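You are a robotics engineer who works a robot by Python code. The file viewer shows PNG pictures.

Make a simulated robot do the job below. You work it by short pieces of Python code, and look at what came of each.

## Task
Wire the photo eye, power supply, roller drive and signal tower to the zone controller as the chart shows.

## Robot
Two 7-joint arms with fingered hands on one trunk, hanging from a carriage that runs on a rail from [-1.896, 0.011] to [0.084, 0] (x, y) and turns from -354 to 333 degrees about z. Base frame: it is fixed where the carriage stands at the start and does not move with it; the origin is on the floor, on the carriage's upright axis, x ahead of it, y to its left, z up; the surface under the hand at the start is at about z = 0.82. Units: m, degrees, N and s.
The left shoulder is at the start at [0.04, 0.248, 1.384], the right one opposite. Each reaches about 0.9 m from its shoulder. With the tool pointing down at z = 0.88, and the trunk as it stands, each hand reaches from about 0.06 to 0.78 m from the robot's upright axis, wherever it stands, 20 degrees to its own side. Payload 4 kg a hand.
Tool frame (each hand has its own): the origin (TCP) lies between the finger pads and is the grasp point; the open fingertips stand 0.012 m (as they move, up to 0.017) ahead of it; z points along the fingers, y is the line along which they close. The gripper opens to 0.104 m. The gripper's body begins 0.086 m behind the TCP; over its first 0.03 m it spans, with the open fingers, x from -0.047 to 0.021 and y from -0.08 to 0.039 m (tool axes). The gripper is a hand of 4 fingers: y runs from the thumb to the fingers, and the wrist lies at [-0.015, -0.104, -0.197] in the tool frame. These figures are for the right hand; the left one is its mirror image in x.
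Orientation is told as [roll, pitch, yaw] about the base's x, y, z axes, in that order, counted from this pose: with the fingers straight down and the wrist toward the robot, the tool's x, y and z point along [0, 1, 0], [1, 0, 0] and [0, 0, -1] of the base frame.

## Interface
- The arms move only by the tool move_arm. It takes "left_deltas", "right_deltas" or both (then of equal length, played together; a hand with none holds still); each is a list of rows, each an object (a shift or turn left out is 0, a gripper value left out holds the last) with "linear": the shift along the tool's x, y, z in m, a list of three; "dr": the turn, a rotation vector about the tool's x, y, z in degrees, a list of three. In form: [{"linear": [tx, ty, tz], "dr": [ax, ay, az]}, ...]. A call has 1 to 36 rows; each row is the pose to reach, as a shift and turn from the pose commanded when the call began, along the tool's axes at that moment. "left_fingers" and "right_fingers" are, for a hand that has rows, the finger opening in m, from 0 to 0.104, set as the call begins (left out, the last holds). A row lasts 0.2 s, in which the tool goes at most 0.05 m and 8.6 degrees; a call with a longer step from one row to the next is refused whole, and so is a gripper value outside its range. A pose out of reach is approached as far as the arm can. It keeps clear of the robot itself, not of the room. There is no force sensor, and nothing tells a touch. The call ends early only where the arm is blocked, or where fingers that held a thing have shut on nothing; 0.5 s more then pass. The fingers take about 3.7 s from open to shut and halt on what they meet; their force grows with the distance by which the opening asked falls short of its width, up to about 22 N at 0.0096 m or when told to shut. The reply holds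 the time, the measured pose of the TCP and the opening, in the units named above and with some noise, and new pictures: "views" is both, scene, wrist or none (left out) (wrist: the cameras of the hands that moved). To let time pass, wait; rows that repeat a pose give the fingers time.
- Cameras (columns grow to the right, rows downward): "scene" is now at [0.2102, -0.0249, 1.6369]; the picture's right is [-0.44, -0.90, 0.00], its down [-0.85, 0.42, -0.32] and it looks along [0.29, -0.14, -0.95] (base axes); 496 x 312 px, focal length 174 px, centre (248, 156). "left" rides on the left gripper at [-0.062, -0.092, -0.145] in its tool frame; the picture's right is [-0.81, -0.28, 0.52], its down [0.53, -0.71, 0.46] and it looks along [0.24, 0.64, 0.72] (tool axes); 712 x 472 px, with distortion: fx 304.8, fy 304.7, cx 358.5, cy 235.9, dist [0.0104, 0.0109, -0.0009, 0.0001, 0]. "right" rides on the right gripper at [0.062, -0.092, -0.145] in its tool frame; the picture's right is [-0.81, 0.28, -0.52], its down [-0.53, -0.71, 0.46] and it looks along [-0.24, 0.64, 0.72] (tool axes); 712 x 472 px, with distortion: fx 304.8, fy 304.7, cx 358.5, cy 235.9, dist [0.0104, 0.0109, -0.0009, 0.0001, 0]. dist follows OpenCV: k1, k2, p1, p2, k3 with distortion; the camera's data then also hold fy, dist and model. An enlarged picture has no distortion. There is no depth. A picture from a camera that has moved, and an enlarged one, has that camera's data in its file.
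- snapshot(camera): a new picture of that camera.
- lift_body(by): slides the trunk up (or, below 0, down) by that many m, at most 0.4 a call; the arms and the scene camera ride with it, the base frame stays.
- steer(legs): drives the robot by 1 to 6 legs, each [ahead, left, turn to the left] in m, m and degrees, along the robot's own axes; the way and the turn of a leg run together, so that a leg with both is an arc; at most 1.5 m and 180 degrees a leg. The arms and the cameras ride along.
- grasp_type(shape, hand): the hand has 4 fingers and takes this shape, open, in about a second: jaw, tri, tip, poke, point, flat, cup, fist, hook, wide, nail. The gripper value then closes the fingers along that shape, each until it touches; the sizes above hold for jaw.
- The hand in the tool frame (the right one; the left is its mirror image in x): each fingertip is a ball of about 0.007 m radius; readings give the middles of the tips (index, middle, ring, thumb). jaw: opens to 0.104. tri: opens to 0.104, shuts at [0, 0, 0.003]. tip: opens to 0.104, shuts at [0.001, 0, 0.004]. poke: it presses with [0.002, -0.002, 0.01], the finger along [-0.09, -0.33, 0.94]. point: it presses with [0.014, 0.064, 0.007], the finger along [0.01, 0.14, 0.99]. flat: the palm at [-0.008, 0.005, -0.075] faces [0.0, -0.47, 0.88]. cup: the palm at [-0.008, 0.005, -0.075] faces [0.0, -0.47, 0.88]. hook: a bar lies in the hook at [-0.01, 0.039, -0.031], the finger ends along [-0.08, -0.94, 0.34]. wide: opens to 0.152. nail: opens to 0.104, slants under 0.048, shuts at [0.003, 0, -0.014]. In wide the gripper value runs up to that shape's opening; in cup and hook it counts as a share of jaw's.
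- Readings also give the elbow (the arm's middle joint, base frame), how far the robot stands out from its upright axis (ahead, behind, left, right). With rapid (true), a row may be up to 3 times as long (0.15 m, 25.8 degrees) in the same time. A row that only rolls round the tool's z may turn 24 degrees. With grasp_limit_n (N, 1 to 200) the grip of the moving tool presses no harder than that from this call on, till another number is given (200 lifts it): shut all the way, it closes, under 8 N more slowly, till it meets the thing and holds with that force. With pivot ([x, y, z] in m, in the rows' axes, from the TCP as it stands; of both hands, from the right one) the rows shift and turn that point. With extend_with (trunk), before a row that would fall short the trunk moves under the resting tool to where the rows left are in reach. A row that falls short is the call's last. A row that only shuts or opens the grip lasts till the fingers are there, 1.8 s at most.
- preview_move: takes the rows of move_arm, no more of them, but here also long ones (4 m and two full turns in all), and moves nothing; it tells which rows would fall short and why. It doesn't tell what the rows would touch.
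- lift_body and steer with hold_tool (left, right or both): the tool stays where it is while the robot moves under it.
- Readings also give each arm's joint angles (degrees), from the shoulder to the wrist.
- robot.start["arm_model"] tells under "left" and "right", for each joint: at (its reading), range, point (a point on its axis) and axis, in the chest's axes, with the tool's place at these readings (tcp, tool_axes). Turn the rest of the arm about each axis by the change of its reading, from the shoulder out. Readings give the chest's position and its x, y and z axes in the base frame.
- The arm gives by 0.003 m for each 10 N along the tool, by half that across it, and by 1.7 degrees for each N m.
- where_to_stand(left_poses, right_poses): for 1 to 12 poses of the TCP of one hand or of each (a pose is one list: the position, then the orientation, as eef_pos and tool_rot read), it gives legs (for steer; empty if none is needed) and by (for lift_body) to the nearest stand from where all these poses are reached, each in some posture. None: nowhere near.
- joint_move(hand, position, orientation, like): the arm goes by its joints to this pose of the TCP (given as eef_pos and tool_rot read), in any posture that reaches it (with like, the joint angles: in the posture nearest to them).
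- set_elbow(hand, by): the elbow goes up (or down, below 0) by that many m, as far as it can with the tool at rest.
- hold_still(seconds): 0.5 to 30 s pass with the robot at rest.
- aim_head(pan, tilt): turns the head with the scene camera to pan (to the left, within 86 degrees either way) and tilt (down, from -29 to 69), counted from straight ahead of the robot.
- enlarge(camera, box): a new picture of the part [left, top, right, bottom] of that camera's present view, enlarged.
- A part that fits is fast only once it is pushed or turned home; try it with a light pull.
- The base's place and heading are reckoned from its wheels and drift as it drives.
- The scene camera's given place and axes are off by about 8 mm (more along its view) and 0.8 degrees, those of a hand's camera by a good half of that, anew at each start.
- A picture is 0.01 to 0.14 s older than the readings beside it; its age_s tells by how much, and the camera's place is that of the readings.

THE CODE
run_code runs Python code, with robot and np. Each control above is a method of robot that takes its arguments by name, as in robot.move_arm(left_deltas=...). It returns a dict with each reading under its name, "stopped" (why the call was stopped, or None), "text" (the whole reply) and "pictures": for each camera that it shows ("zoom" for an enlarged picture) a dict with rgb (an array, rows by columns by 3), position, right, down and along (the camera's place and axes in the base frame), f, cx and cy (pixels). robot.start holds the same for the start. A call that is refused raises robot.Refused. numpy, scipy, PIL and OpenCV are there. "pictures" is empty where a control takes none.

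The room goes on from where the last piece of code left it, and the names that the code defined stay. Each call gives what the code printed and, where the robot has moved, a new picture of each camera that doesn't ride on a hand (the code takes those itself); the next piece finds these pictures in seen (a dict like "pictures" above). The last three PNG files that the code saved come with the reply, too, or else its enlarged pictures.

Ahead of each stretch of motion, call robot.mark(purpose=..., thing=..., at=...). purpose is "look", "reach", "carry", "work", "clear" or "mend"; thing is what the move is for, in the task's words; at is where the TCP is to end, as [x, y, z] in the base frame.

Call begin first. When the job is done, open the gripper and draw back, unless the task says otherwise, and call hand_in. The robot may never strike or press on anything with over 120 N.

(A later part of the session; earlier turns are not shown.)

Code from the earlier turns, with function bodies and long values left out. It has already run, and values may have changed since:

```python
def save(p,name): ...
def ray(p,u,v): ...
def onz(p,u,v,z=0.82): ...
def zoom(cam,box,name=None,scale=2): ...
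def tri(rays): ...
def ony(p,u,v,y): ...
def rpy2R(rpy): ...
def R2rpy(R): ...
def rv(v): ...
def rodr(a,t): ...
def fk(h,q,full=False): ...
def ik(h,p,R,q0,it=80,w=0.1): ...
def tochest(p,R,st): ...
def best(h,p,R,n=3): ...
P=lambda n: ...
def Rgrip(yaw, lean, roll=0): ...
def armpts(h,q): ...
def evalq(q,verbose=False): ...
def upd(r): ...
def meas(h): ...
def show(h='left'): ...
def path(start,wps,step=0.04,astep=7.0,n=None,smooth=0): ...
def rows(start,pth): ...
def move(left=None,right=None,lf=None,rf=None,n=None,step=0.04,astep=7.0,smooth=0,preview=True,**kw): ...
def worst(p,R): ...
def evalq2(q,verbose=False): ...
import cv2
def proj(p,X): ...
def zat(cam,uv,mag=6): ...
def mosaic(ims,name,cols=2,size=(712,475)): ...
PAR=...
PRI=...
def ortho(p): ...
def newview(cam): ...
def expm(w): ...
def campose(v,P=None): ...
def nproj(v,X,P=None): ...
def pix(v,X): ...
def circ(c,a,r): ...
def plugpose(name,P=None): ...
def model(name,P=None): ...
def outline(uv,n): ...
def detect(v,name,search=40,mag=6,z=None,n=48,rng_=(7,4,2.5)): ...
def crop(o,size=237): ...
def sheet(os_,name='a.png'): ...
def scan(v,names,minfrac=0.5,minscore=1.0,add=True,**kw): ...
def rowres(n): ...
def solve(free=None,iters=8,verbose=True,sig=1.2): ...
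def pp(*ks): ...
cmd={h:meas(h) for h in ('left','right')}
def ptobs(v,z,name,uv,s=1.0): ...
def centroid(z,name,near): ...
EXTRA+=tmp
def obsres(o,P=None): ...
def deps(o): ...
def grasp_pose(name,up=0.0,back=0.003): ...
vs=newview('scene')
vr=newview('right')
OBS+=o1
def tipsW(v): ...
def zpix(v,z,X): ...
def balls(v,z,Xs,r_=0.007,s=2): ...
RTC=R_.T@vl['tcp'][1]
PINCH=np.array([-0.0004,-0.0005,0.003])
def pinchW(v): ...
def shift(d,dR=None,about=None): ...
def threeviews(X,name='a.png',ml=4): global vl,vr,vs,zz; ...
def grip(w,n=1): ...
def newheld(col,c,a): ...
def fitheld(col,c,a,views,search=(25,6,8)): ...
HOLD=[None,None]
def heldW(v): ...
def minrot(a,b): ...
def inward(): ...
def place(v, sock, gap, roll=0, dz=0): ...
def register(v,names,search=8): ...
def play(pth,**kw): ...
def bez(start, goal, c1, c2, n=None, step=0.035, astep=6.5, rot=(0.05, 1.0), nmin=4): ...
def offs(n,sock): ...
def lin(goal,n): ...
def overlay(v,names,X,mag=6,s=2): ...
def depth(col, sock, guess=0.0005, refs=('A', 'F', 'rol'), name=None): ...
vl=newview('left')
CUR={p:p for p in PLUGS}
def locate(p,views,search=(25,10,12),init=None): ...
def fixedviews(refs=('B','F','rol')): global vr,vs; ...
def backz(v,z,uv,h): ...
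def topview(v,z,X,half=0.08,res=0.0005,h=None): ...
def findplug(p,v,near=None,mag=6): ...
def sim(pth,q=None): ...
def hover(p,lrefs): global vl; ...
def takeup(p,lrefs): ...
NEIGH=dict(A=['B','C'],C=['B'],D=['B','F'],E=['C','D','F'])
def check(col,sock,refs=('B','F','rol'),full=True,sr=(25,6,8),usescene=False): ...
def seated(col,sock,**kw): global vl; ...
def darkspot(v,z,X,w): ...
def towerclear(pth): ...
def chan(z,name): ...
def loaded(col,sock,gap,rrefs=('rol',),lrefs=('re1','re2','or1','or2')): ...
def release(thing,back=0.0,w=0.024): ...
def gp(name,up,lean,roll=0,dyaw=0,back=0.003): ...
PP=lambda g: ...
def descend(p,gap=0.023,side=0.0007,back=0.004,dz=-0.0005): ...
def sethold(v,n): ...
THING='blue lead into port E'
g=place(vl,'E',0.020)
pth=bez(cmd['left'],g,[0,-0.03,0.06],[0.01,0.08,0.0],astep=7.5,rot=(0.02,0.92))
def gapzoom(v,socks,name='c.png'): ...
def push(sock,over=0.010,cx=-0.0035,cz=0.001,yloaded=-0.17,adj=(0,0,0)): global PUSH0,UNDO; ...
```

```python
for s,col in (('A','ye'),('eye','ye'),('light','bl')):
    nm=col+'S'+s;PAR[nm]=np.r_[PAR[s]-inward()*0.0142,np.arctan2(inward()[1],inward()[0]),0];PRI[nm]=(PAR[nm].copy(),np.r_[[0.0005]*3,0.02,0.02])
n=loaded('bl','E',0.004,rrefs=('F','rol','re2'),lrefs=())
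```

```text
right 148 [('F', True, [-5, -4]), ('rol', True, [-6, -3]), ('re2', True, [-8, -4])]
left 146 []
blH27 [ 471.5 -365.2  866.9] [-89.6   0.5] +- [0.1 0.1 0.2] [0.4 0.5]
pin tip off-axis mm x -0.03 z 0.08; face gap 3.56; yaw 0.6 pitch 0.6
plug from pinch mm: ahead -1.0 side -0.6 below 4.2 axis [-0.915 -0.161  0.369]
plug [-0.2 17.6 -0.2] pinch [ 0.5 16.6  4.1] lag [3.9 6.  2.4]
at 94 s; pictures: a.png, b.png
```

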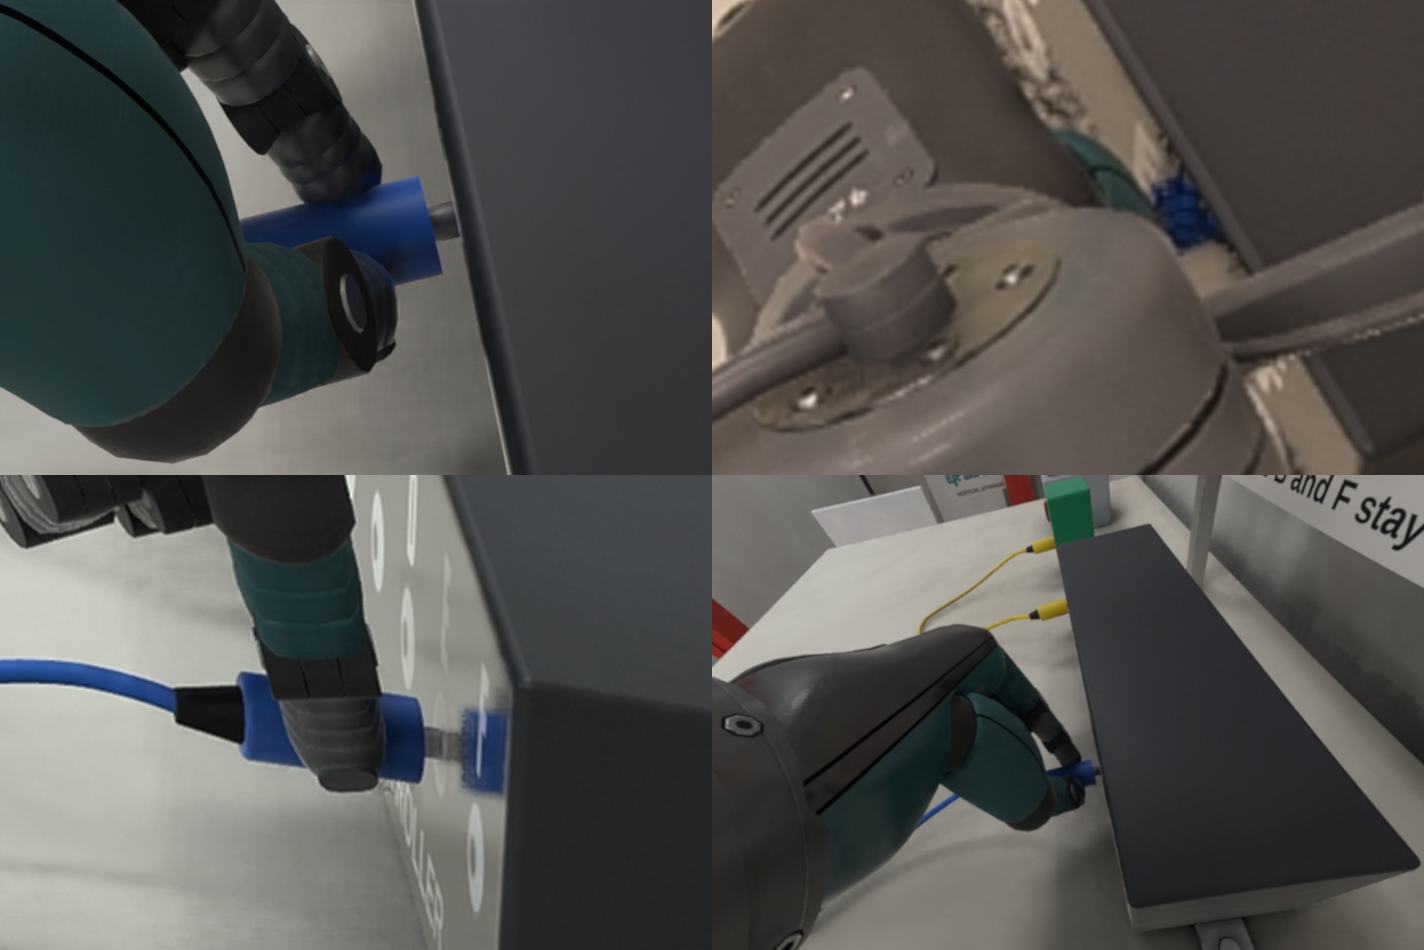

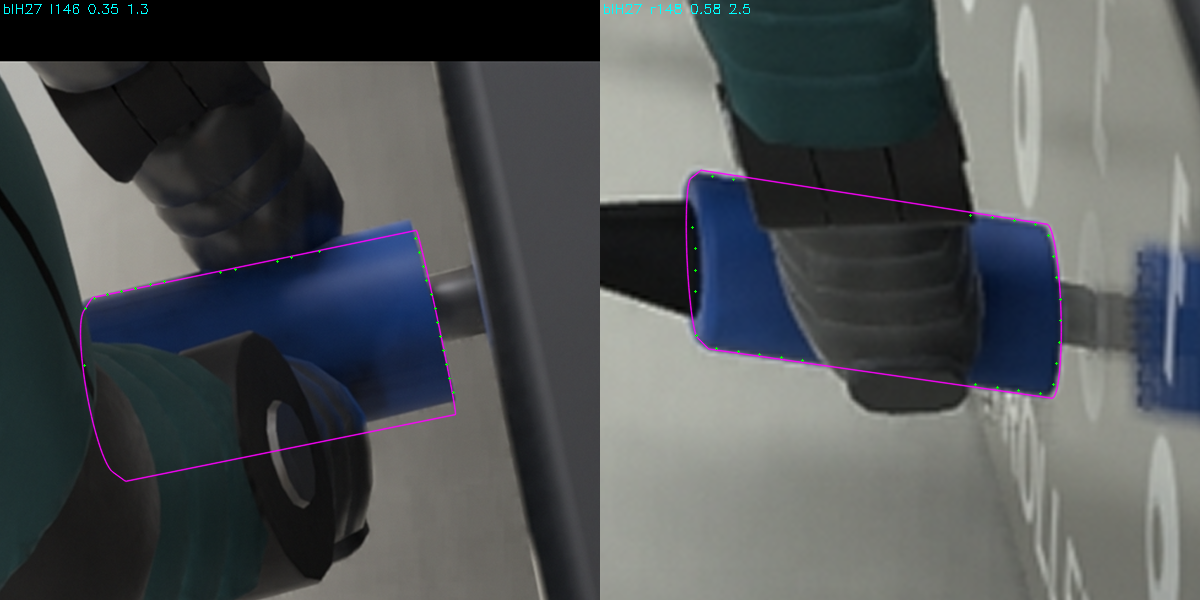

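```python
g1_=shift([0.0007,0,-0.002]+inward()*0.001);g2_=(g1_[0]+inward()*0.0048+[0,0,-0.0004],g1_[1])
play(lin(g1_,1)+path(g1_,[g2_],n=3));g1=seated('bl','E',refs=('F','rol','re2'))
```

```text
t 95.0 left [0.471, -0.3692, 0.8716] [-22.5, 0.0, 9.6] gap 0.0073 q [-8.1, 11.8, -13.8, 118.9, -31.9, -95.8, 104.7] elbow [0.3876, 0.0407, 0.9697] chest [0.0808, 0.001, 1.2893] stopped None
   err mm [0.3 7.4 3.3] deg [0.6  0.07 0.19] tips [-0.0011, 0.0101, 0.0039] [0.0038, -0.0106, 0.0019]
right 149 [('F', True, [-4, -4]), ('rol', True, [-4, -5]), ('re2', True, [-6, -4])]
gap mm -0.35 score 13.7
lag [2.4 7.5 2.2] pinch-socket [-0.2 12.4  1.5]
at 95 s; pictures: scene, a.png
```

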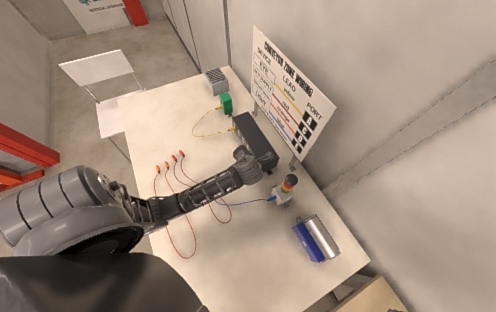

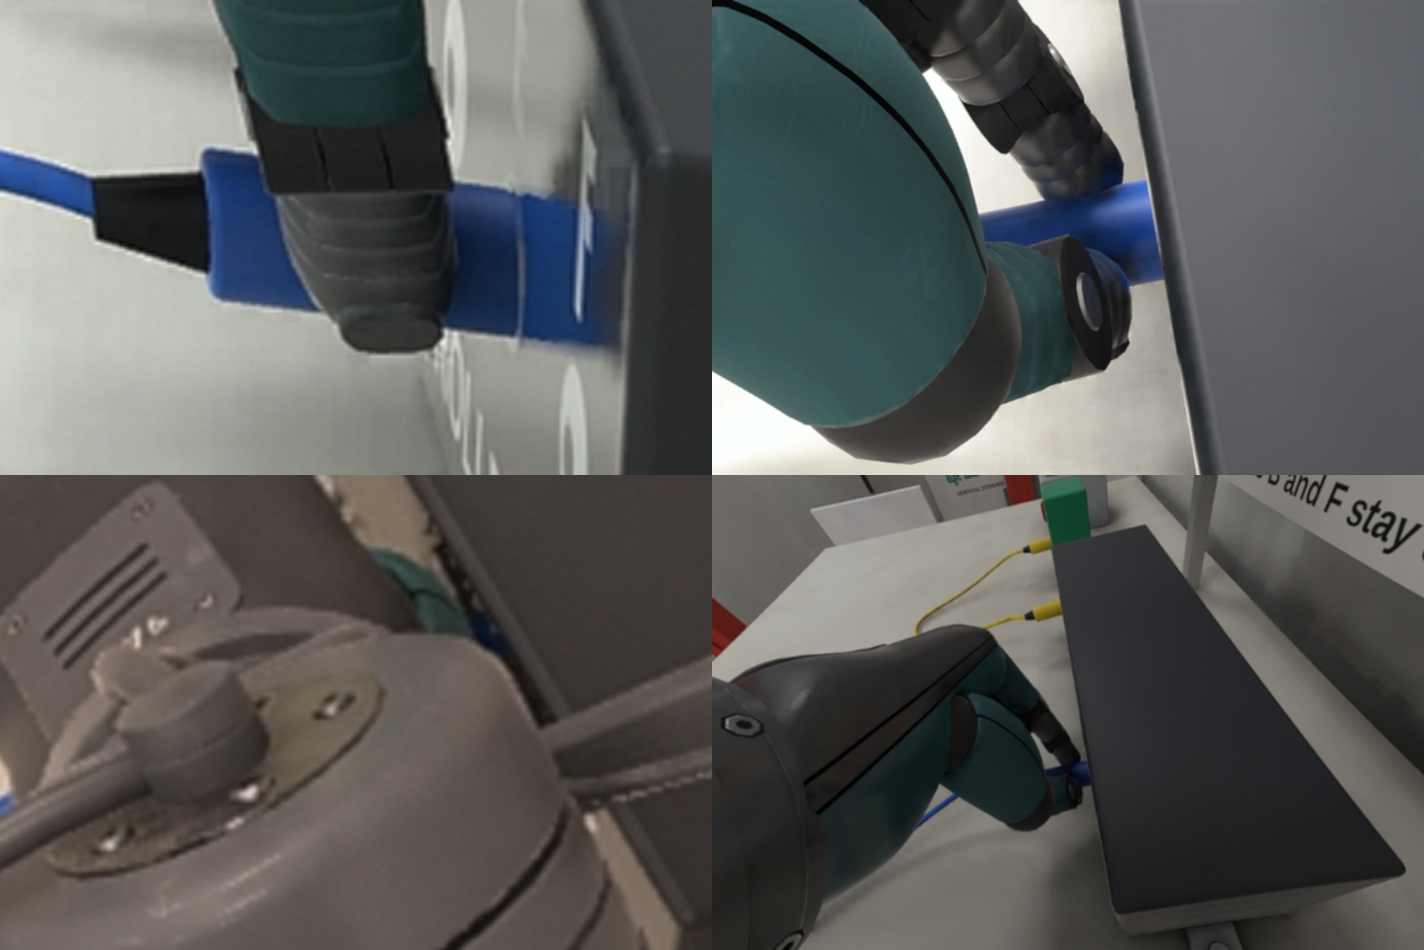

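```python
play(lin(shift(-inward()*0.0138+[0.002,0,0.0003],rv([0,0,-7])),3));g1=seated('bl','E',refs=('F','rol','re2'))
g2,i2=depth('bl','light',refs=('F','rol','re2'))
fixedviews(refs=('F','rol','re2'));gapzoom(vs,['light','A'],'b.png');gapzoom(vr,['light','E'],'c.png')
```

```text
t 96.2 left [0.4743, -0.3676, 0.8728] [-23.1, -0.1, 2.5] gap 0.0068 q [-11.7, 16.0, -13.1, 122.2, -27.4, -90.9, 101.9] elbow [0.4044, 0.0651, 0.9756] chest [0.081, -0.0016, 1.2888] stopped None
   err mm [ 1.3 -4.8  4.2] deg [ 0.01 -0.13  0.09] tips [-0.0011, 0.0101, 0.0039] [0.0004, -0.012, 0.002]
right 152 [('F', True, [-7, 2]), ('rol', True, [-8, 4]), ('re2', True, [-8, 2])]
gap mm -0.25 score 10.4
lag [ 1.1 -3.6  2.2] pinch-socket [ 0.5 15.   1.8]
right 155 [('F', True, [-7, 2]), ('rol', True, [-8, 4]), ('re2', True, [-8, 2])]
gap mm -0.05 score 13.7
scene 156 [('F', True, [0, 0]), ('rol', True, [0, 1]), ('re2', True, [-1, -1])]
right 157 [('F', True, [-7, 2]), ('rol', True, [-9, 3]), ('re2', True, [-8, 2])]
at 96 s; pictures: scene, a.png, b.png, c.png
```

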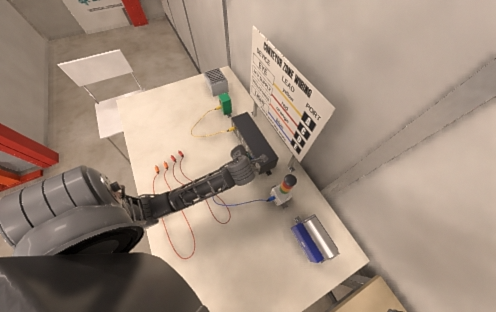

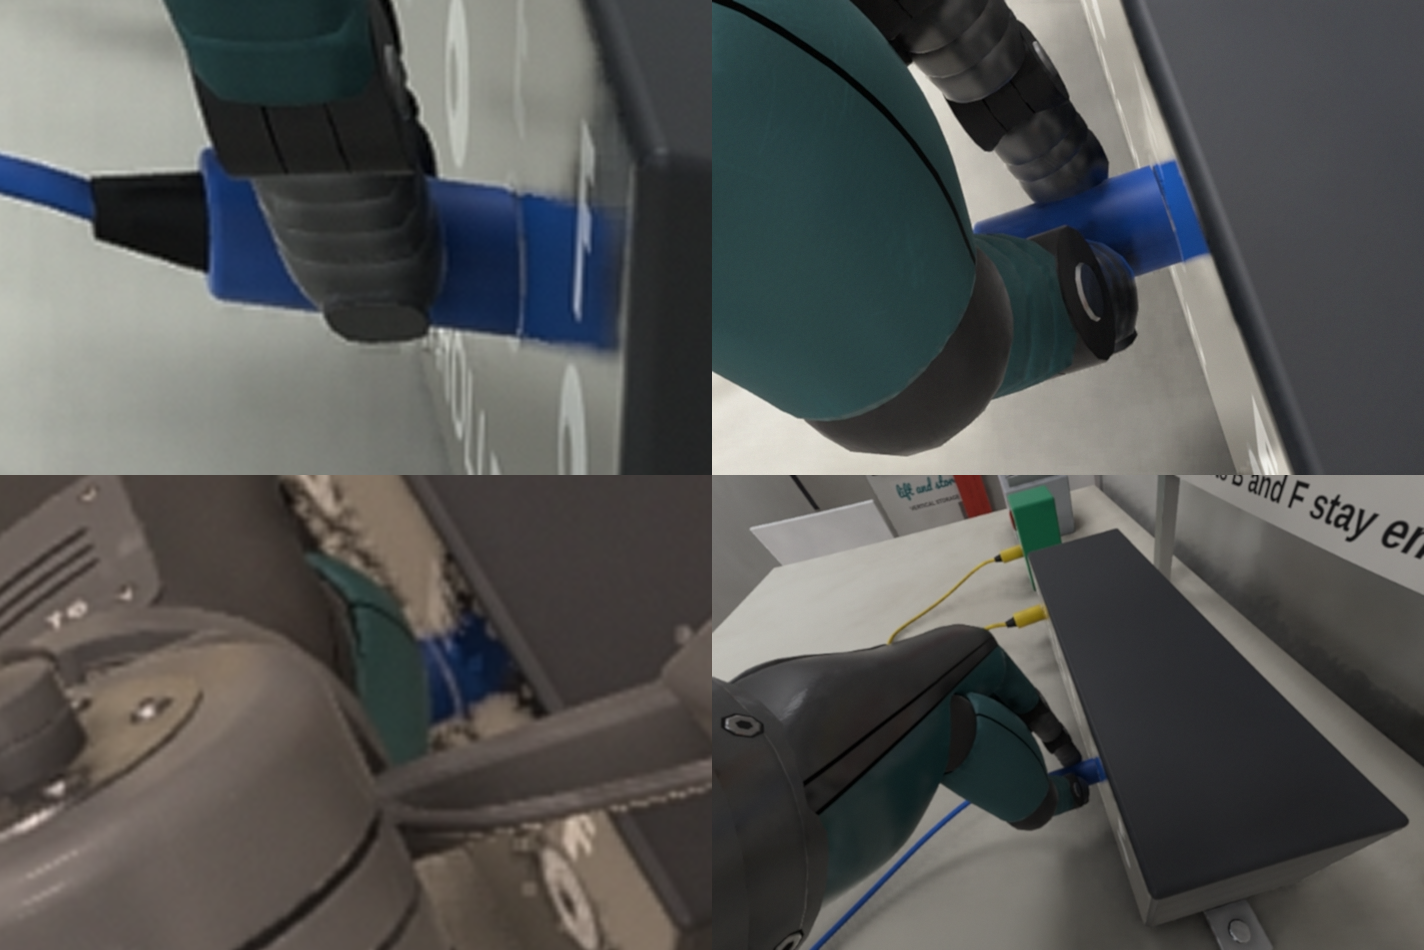

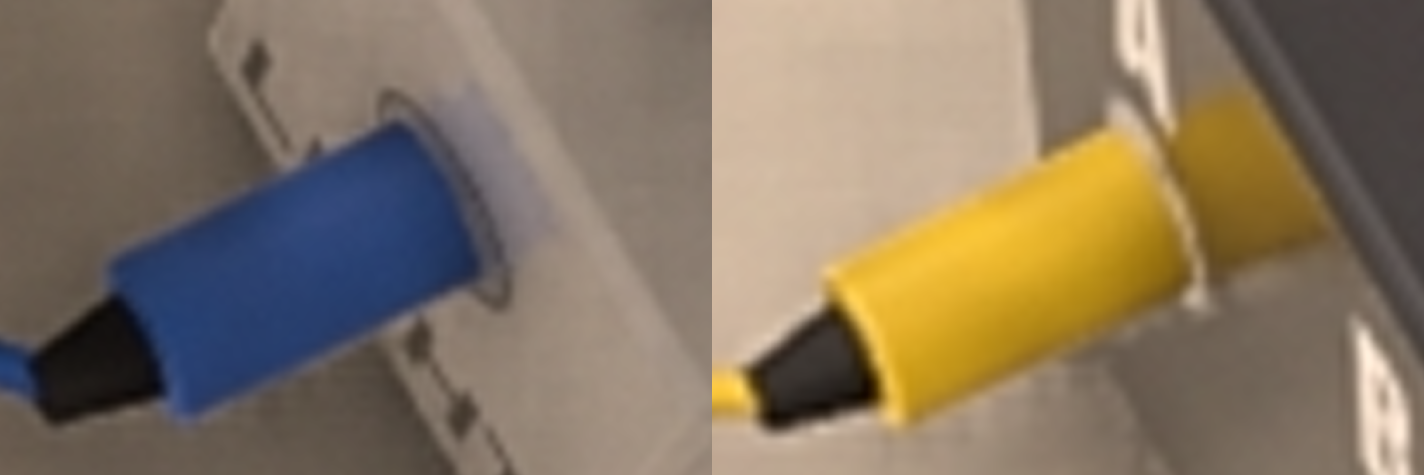

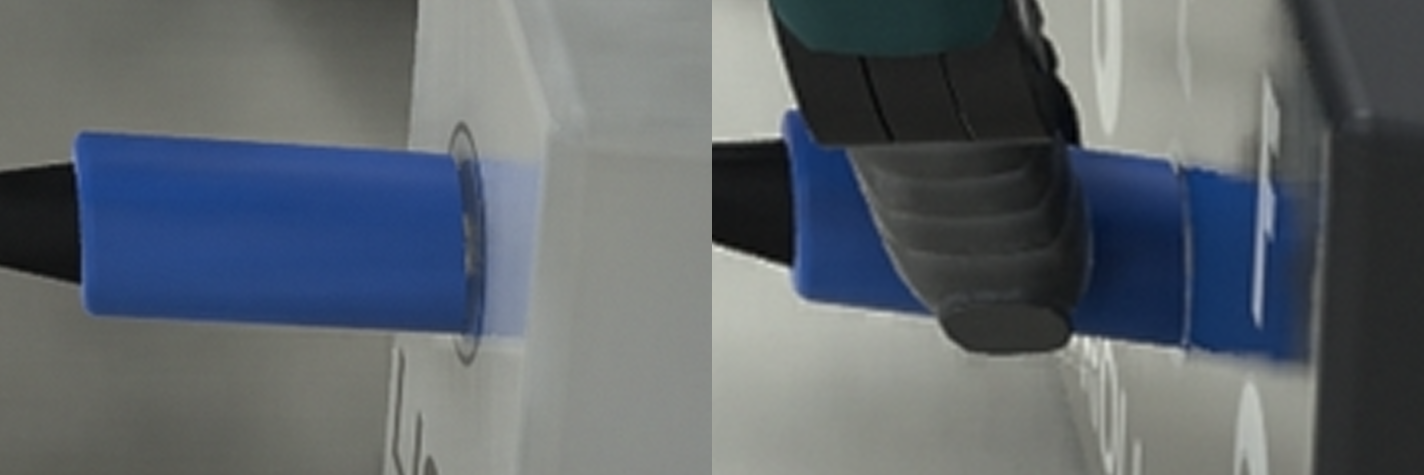

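```python
g=grasp_pose(CUR['re2'],0.03)
pth=bez(cmd['left'],g,[0,0.03,0.09],[0,-0.02,0.025],rot=(0.15,1),astep=7.5);sim(pth)
t=robot.preview_move(left_deltas=rows(cmd['left'],pth+[grasp_pose(CUR['re2'],-0.002,0.005)]))['text'];print(t)
if t.startswith('every'):
    release('blue lead at port E')
    robot.mark(purpose='reach',thing='red lead, first plug',at=grasp_pose(CUR['re2'])[0].round(3).tolist())
    play(pth)
    hover('re2',['re1','or1','or2'])
    g1,i1=depth('bl','E',refs=('C','F','rol'));mosaic([vl['pic'],i1],'a.png')
```

```text
sim q [   5.  -13.   43.  111.  -58. -111.  126.] err 0.0000 margin 3 elbow z 0.966
every row is in reach
left fingertips at the last pose, as now bent (base frame): [[0.653, -0.098, 0.827], [0.623, -0.118, 0.881], [0.605, -0.124, 0.881], [0.656, -0.121, 0.828]]
t 97.6 left [0.4718, -0.364, 0.8697] [-22.9, 0.0, 2.4] gap 0.027 q [-12.0, 16.1, -13.0, 122.4, -27.4, -91.1, 101.8] elbow [0.4047, 0.0638, 0.9764] chest [0.0806, -0.0009, 1.2883] stopped None
[[-0.0001, 0.02, 0.004], [0.0085, -0.0037, -0.0484], [0.0251, -0.0053, -0.0569], [0.0009, -0.0214, 0.0022]]
t 102.0 left [0.6546, -0.1074, 0.8617] [-24.0, -0.2, 102.5] gap 0.0268 q [1.6, -9.3, 39.7, 111.2, -54.1, -115.1, 129.0] elbow [0.3075, -0.027, 0.9677] chest [0.0817, -0.0007, 1.2889] stopped None
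   err mm [-0.8 -0.1  0.5] deg [0.2  0.04 0.04] tips [0.0003, 0.0193, 0.0036] [0.0009, -0.0214, 0.0022]
scene 159 [('B', True, [0, 1]), ('F', True, [0, 0]), ('rol', True, [-1, -1])]
right 160 [('B', True, [4, 2]), ('F', True, [3, 2]), ('rol', True, [1, 2])]
left 158 [('re1', True, [-1, 3]), ('or1', np.False_, [-1, 1]), ('or2', np.False_, [-3, 2])]
re2 [ 660.1 -106.8] 12.5 moved [ 0.1 -0.   0. ]
pinch-plug in plug axes mm [-5.   0.6 29.7] [ 0.1 -0.1  0.6  0.4  0.3  0.5]
right 161 [('C', True, [4, 2]), ('F', True, [3, 2]), ('rol', True, [1, 2])]
gap mm -0.45 score 15.2
at 102 s; pictures: scene, b.png, a.png
```

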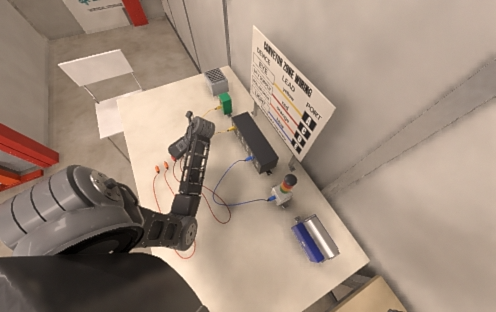

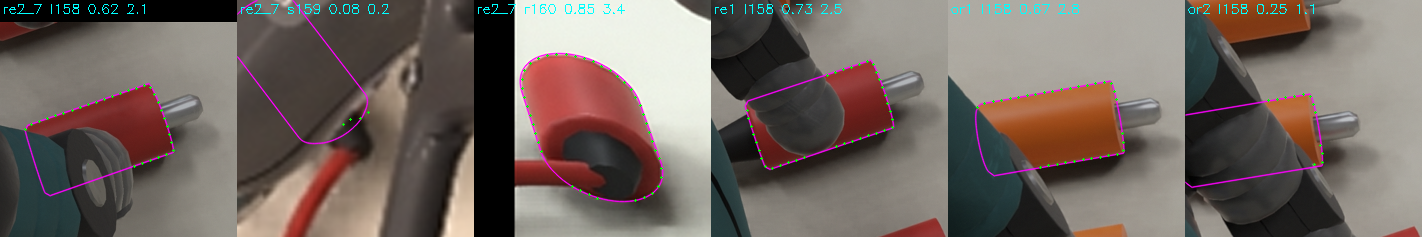

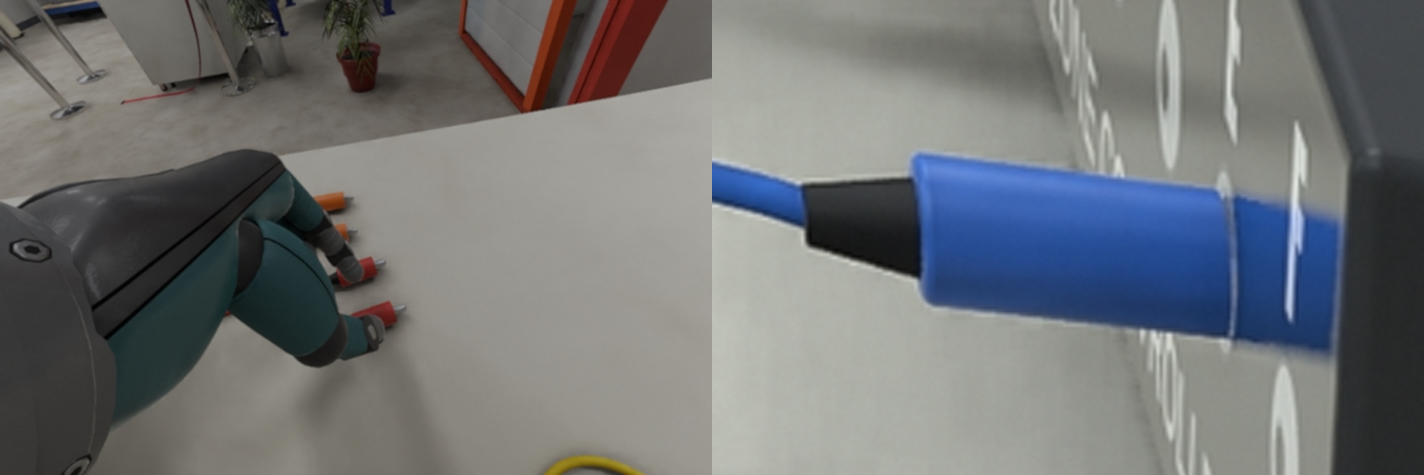

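```python
def takeup(p,lrefs,usescene=False):
    grip(0.0);c,a=plugpose(CUR[p]);threeviews(c)
    register(vl,[CUR.get(x,x) for x in lrefs],25);register(vs,['B','F','rol'],4);register(vr,['B','F','rol'],10)
    n,out=fitheld(p[:2],c,a,[vl,vs,vr] if usescene else [vl,vr])
    EXTRA.append(([n],lambda P:np.array([(P[n][2]-c[2])/0.0003,P[n][4]/0.01])));solve(free=[n],verbose=False);EXTRA.pop()
    sheet(out,'b.png');sethold(vl,n);OBS[:]=[o for o in OBS if o['v']<vl['id']]
descend('re2',side=0.0005);takeup('re2',['re1','or1','or2'])
```

```text
descend [  1.    0.2 -30.2]
t 103.2 left [0.6552, -0.108, 0.8329] [-24.1, -0.4, 102.4] gap 0.0234 q [-1.8, -6.0, 36.7, 106.9, -47.6, -115.1, 135.8] elbow [0.319, -0.0076, 0.9609] chest [0.0817, -0.0007, 1.2892] stopped None
   err mm [-1.2 -0.9  1.9] deg [ 0.41 -0.01 -0.08] tips [0.0003, 0.0193, 0.0036] [-0.0006, -0.0197, 0.003]
t 104.7 left [0.6554, -0.1079, 0.8329] [-24.0, -0.2, 102.3] gap 0.0106 q [-1.8, -6.0, 36.8, 106.9, -47.6, -115.0, 135.8] elbow [0.319, -0.0076, 0.9609] chest [0.0818, -0.0007, 1.2891] stopped None
[[-0.0022, 0.0113, 0.0032], [0.0079, -0.0034, -0.0539], [0.0252, -0.0065, -0.0613], [0.0001, -0.011, 0.0021]]
left 162 [('re1', np.False_, [-4, -7]), ('or1', True, [-2, -5]), ('or2', np.False_, [-3, -6])]
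scene 163 [('B', True, [-1, 0]), ('F', True, [0, 1]), ('rol', True, [0, 1])]
right 164 [('B', True, [3, 2]), ('F', True, [3, 2]), ('rol', True, [0, 2])]
reH28 [ 660.3 -106.9  828.8] [7.4 0.9] +- [0.1 0.1 0.2] [0.6 1. ]
plug from pinch mm: ahead 3.7 side -0.2 below 0.2 axis [-0.911 -0.08   0.404]
at 105 s; pictures: scene, a.png, b.png
```

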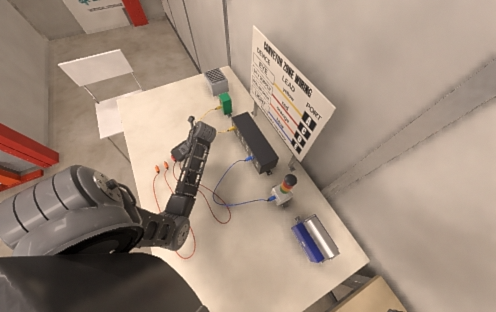

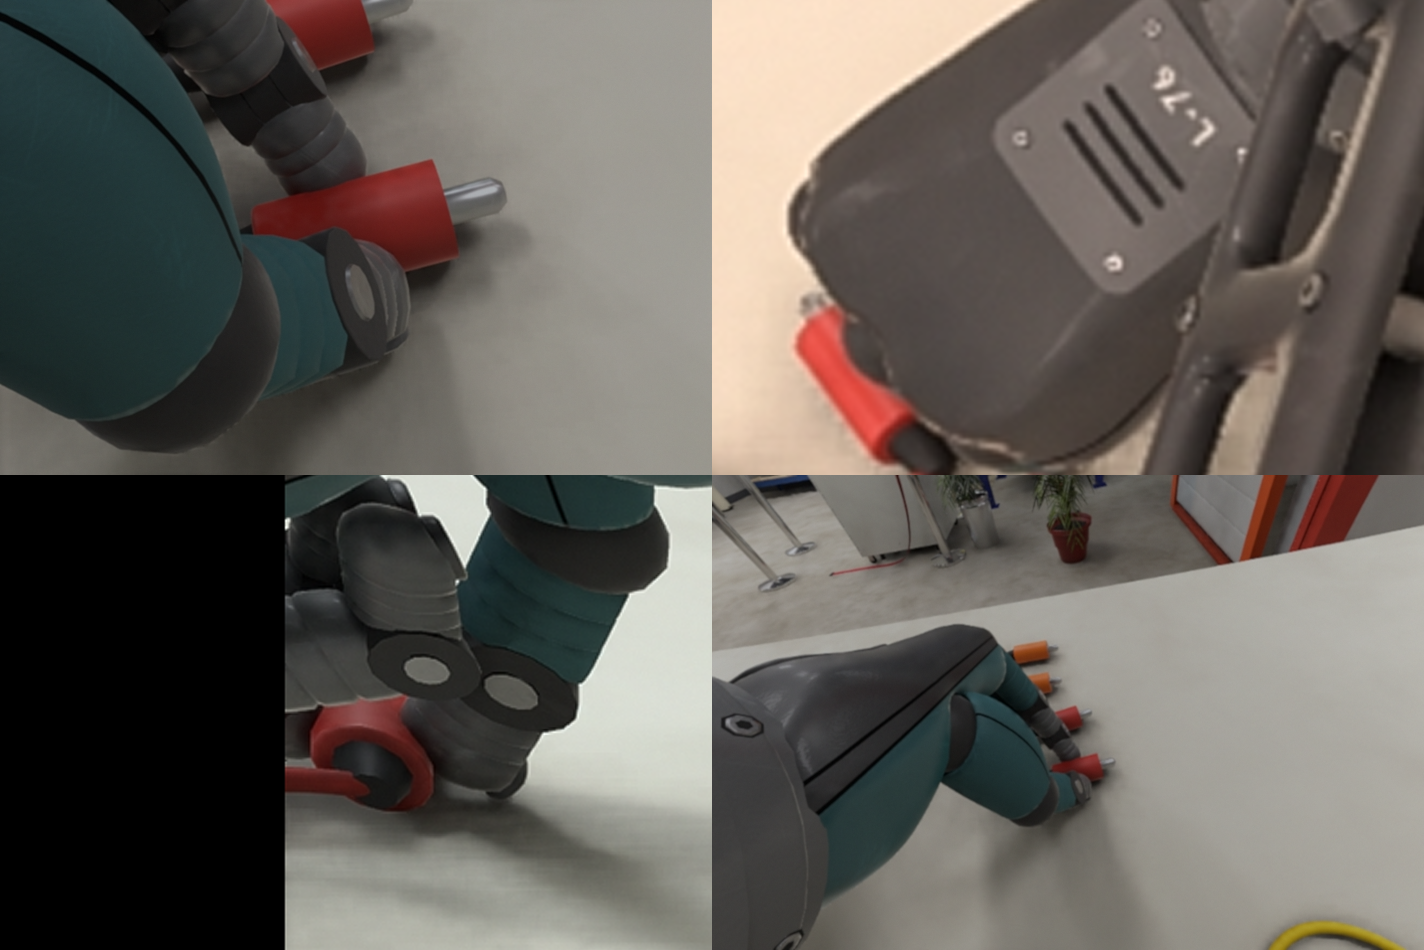

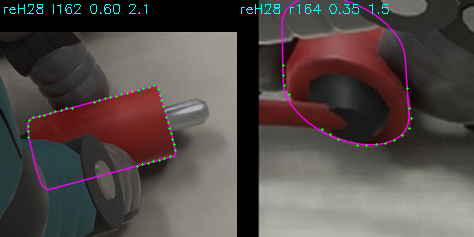

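```python
THING='red lead into port C'
NEIGH['C']=['B','D']
g=place(vl,'C',0.020);print(g[0],R2rpy(g[1]))
pth=bez(cmd['left'],g,[-0.005,-0.03,0.06],[0.005,0.08,0.0],astep=7.5,rot=(0.02,0.92));sim(pth)
robot.mark(purpose='carry',thing=THING,at=place(vl,'C',0)[0].round(3).tolist())
play(pth)
n=check('re','C',refs=('F','D','rol'))
```

```text
[ 0.56731648 -0.34407902  0.8687025 ] [-2.38659498e+01 -1.07740698e-02  4.20954642e+00]
sim q [-15.   5.   8. 121. -25. -78.  85.] err 0.0000 margin 1 elbow z 0.965
t 108.9 left [0.5675, -0.3451, 0.8709] [-23.8, 0.0, 4.5] gap 0.0107 q [-15.4, 19.2, 1.3, 121.0, -18.3, -83.3, 96.7] elbow [0.425, 0.0842, 0.985] chest [0.0818, -0.0007, 1.2886] stopped None
   err mm [ 0.2 -1.   2.2] deg [0.06 0.02 0.29] tips [-0.001, 0.0119, 0.0042] [-0.0021, -0.0111, 0.002]
left 165 [('C', True, [-12, 9]), ('B', True, [-11, 9]), ('D', True, [-15, 13])]
scene 166 [('F', True, [-1, -1]), ('D', True, [0, 1]), ('rol', True, [-1, 0])]
right 167 [('F', True, [2, 1]), ('D', True, [3, 3]), ('rol', True, [0, 2])]
reH29 [ 569.4 -350.2  866.2] [-84.7   1.7] +- [0.1 0.1 0.2] [0.5 0.7]
plug from pinch mm: ahead 4.4 side 0.2 below 0.7 axis [-0.926  0.013  0.377]
pin tip off-axis mm x 6.31 z 0.60; face gap 19.53; yaw 5.7 pitch 1.8
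pinch [ 568.8 -345.8  866.8] lag [ 1.9 -0.1  0.6]
at 109 s; pictures: scene, a.png, b.png
```

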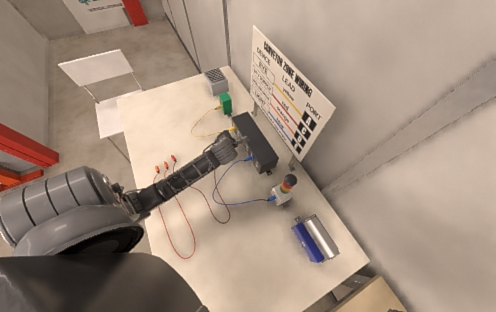

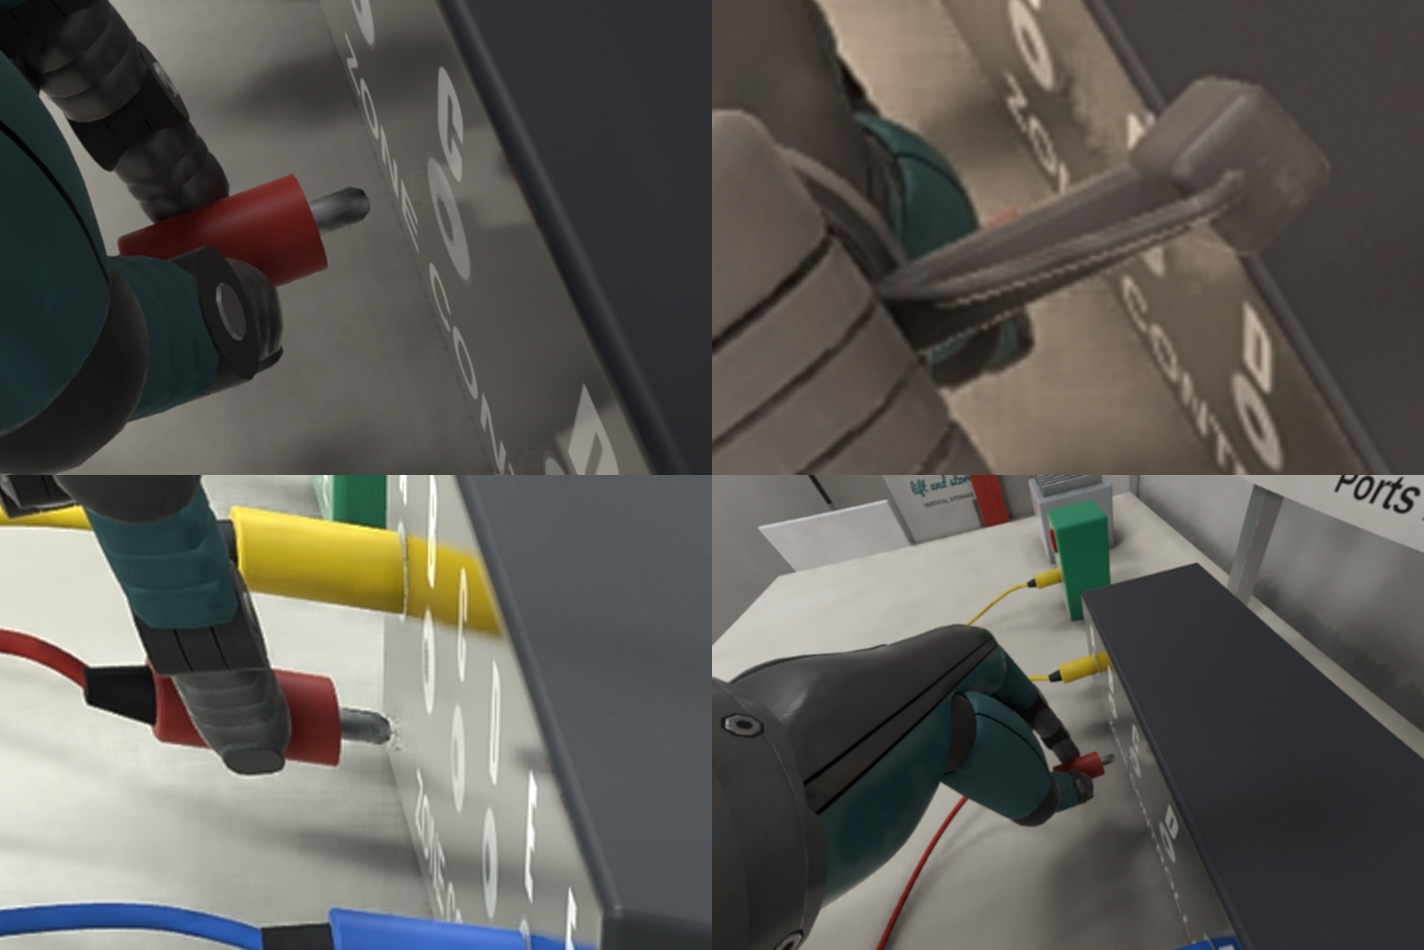

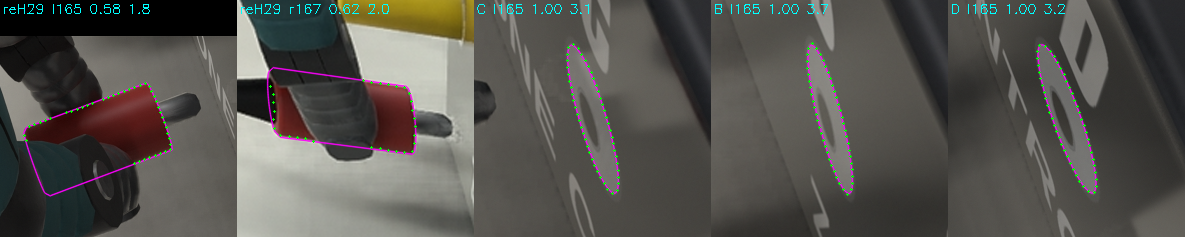

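```python
play(lin(place(vl,'C',0.011),3))
n=check('re','C',refs=('F','D','rol'))
```

```text
t 109.9 left [0.5638, -0.3534, 0.8688] [-22.0, 0.1, -1.4] gap 0.0107 q [-14.7, 21.3, 1.0, 120.6, -14.5, -81.7, 92.1] elbow [0.4373, 0.0834, 0.9899] chest [0.0818, -0.0008, 1.2886] stopped None
   err mm [-0.1 -0.8 -0.2] deg [0.11 0.07 0.07] tips [-0.001, 0.0119, 0.0042] [-0.0021, -0.0111, 0.002]
left 168 [('C', True, [-6, 10]), ('B', True, [-7, 10]), ('D', True, [-8, 13])]
scene 169 [('F', True, [-1, -1]), ('D', True, [0, 1]), ('rol', True, [0, 1])]
right 170 [('F', True, [3, 2]), ('D', True, [3, 3]), ('rol', True, [0, 2])]
reH30 [ 564.9 -359.2  866.2] [-90.2  -0.6] +- [0.1 0.1 0.2] [0.4 0.6]
plug from pinch mm: ahead 4.3 side 0.1 below 0.4 axis [-0.922  0.019  0.386]
pin tip off-axis mm x -0.42 z -0.41; face gap 10.41; yaw 0.1 pitch -0.5
pinch [ 565.  -354.9  866.6] lag [ 1.6 -0.8  0.2]
at 110 s; pictures: scene, a.png, b.png
```

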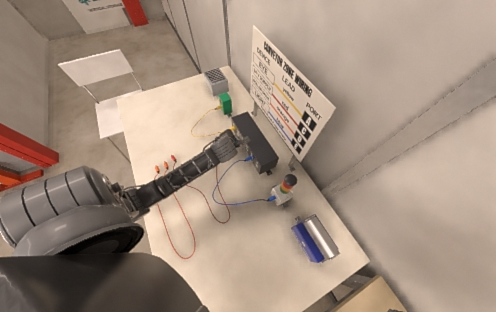

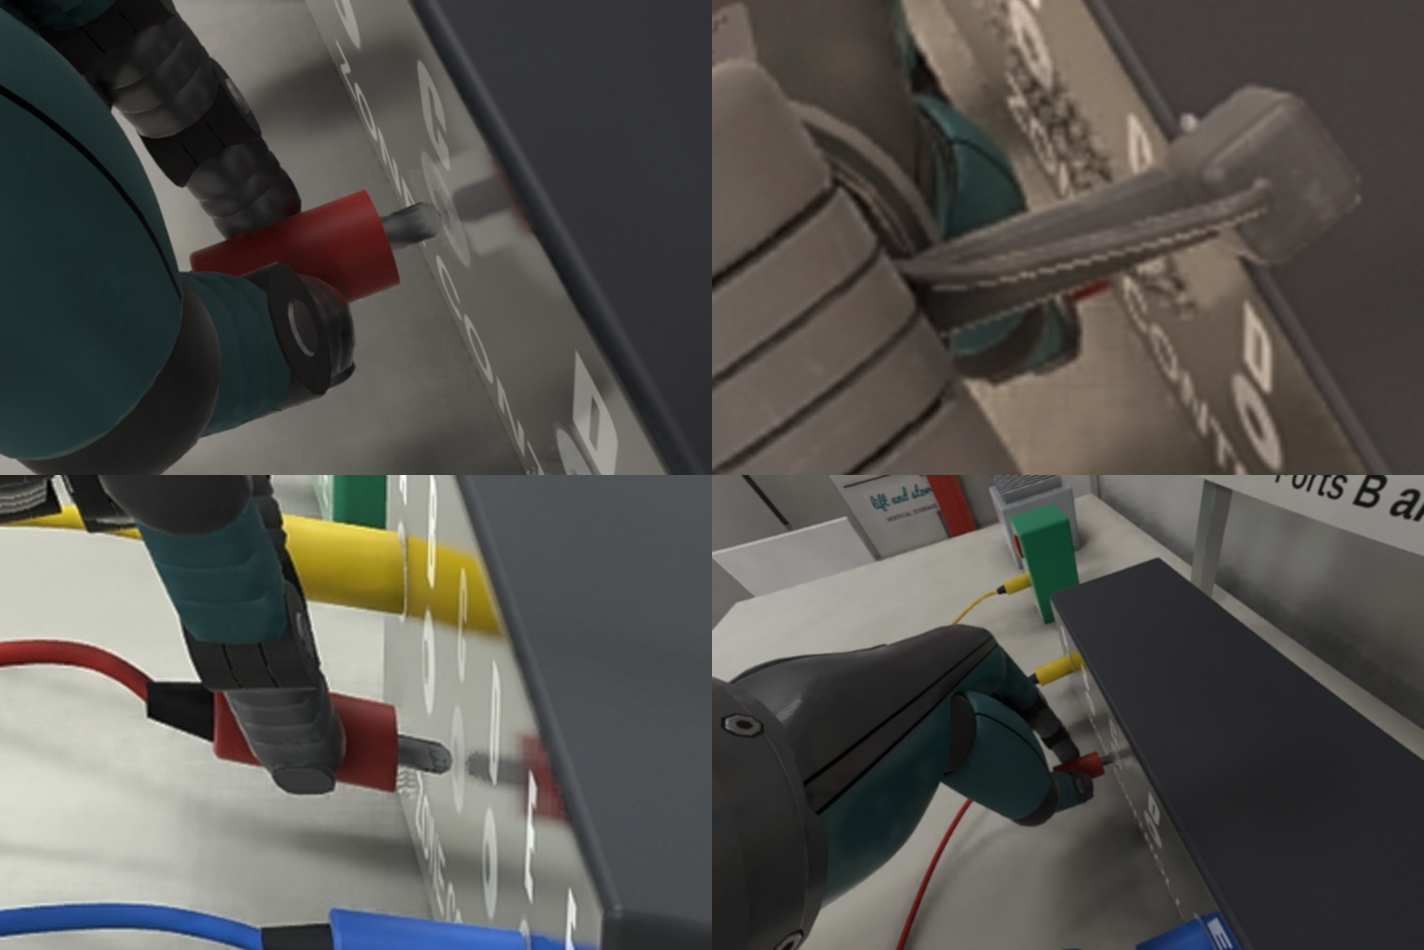

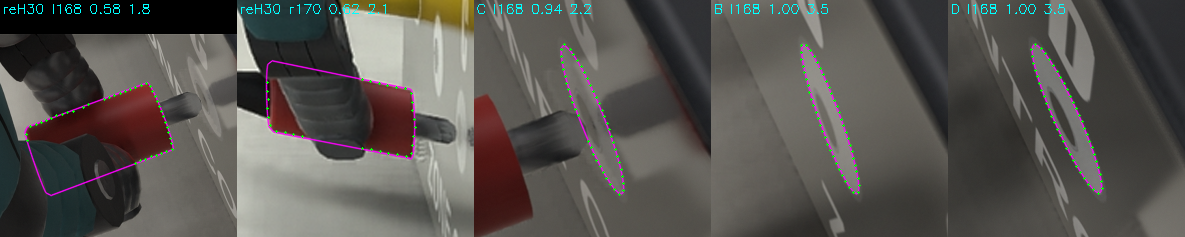

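```python
push('C',over=0.012,cx=-0.0021,cz=-0.0007,yloaded=-0.16);g1=seated('re','C',refs=('F','D','rol'))
```

```text
t 112.0 left [0.5626, -0.3682, 0.87] [-22.0, -0.1, 9.0] gap 0.0106 q [-7.8, 16.9, -2.1, 115.9, -22.1, -89.3, 98.2] elbow [0.4173, 0.0446, 0.9746] chest [0.0814, 0.001, 1.2886] stopped None
   err mm [0.7 6.7 1.6] deg [ 0.66 -0.01  0.3 ] tips [-0.001, 0.0119, 0.0042] [0.0029, -0.0104, 0.0021]
right 171 [('F', True, [-2, -7]), ('D', True, [-1, -6]), ('rol', True, [-1, -8])]
gap mm -0.25 score 12.0
lag [2.3 7.7 1. ] pinch-socket [-1.3 14.9  0.5]
at 112 s; pictures: scene, a.png
```

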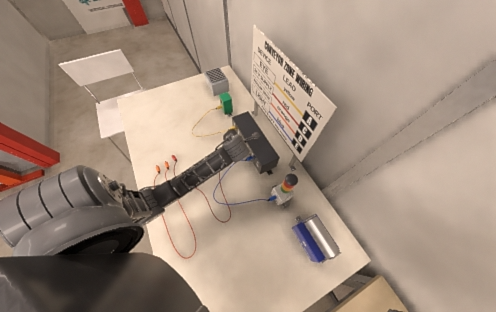

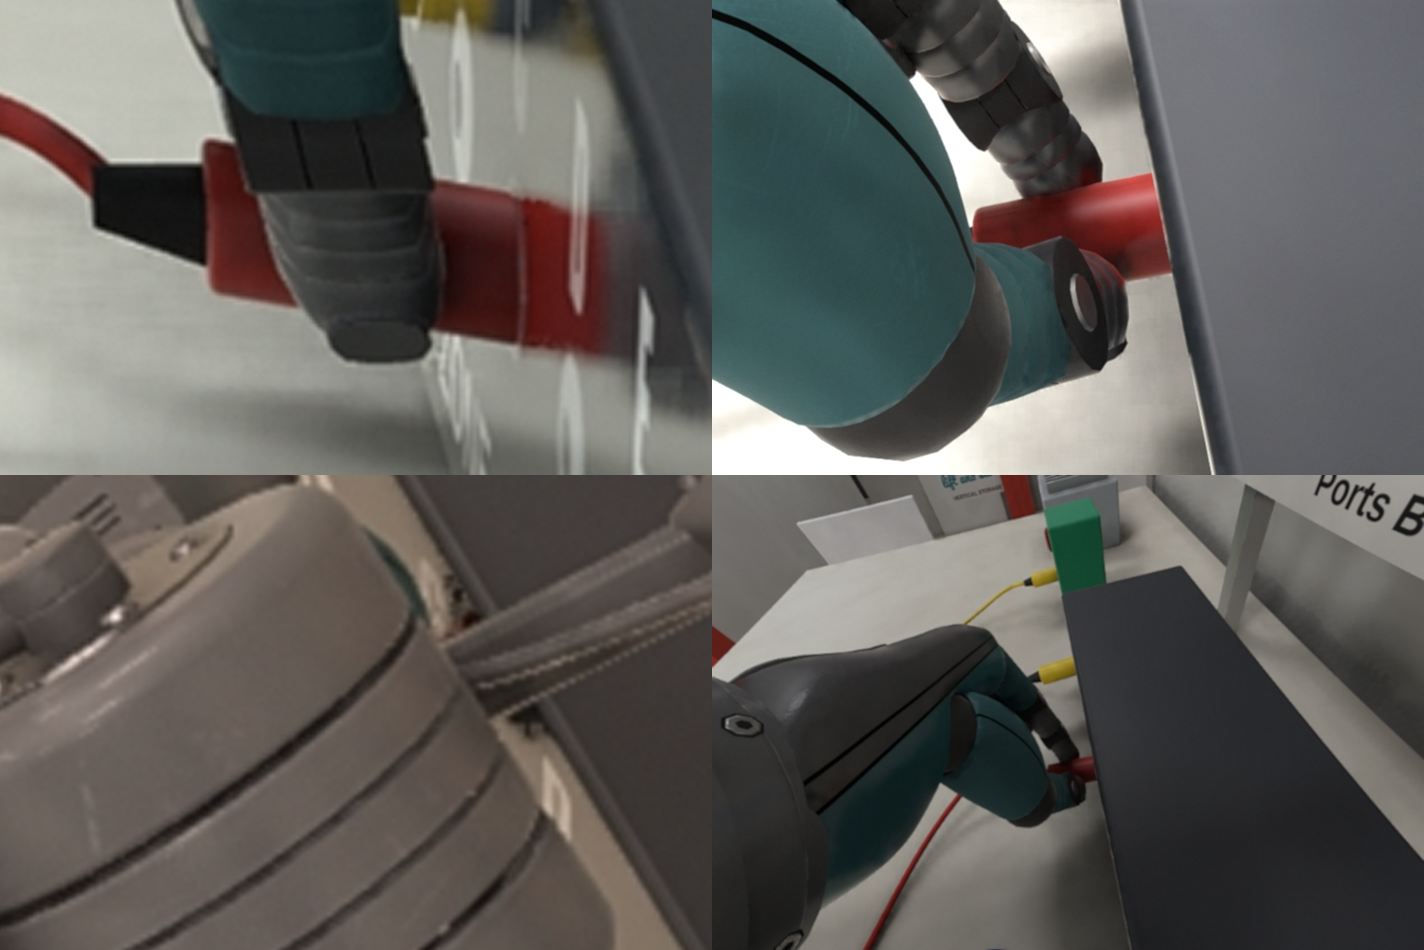

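```python
play(lin(shift(-inward()*0.0132+[0.0018,0,0.0003],rv([0,0,-7])),3));g1=seated('re','C',refs=('F','D','rol'))
fixedviews(refs=('F','rol'));zt=zat('scene',pix(vs,plugpose(CUR['re1'])[0])[0]);mosaic([zt],'c.png',cols=1,size=(992,624))
sheet(locate('re1',[vs])+locate('or2',[vs])+locate('or1',[vs]),'b.png')
```

```text
t 113.0 left [0.5632, -0.3636, 0.871] [-22.9, 0.1, 2.0] gap 0.0105 q [-12.1, 19.7, -0.2, 118.8, -17.1, -83.5, 94.4] elbow [0.4313, 0.0713, 0.9844] chest [0.0817, -0.0013, 1.2873] stopped None
   err mm [-0.7 -1.8  2.3] deg [-0.26  0.08  0.3 ] tips [-0.001, 0.0119, 0.0042] [-0.0022, -0.0111, 0.002]
right 174 [('F', True, [0, -7]), ('D', True, [0, -7]), ('rol', True, [-2, -7])]
gap mm -0.65 score 7.2
lag [ 0.5 -1.2  1.4] pinch-socket [-1.3 19.1  1.2]
scene 177 [('F', True, [0, 1]), ('rol', True, [0, 1])]
right 178 [('F', True, [0, -7]), ('rol', True, [-2, -7])]
re1 [651.3 -67.9] 12.7 moved [-0.   0.1  0.2]
or2 [631.6 -27.7] 1.3 moved [-0.1  0.   0.2]
or1 [630.8  12.8] 1.2 moved [ 0.1 -0.1 -0.1]
at 113 s; pictures: scene, a.png, c.png, b.png
```

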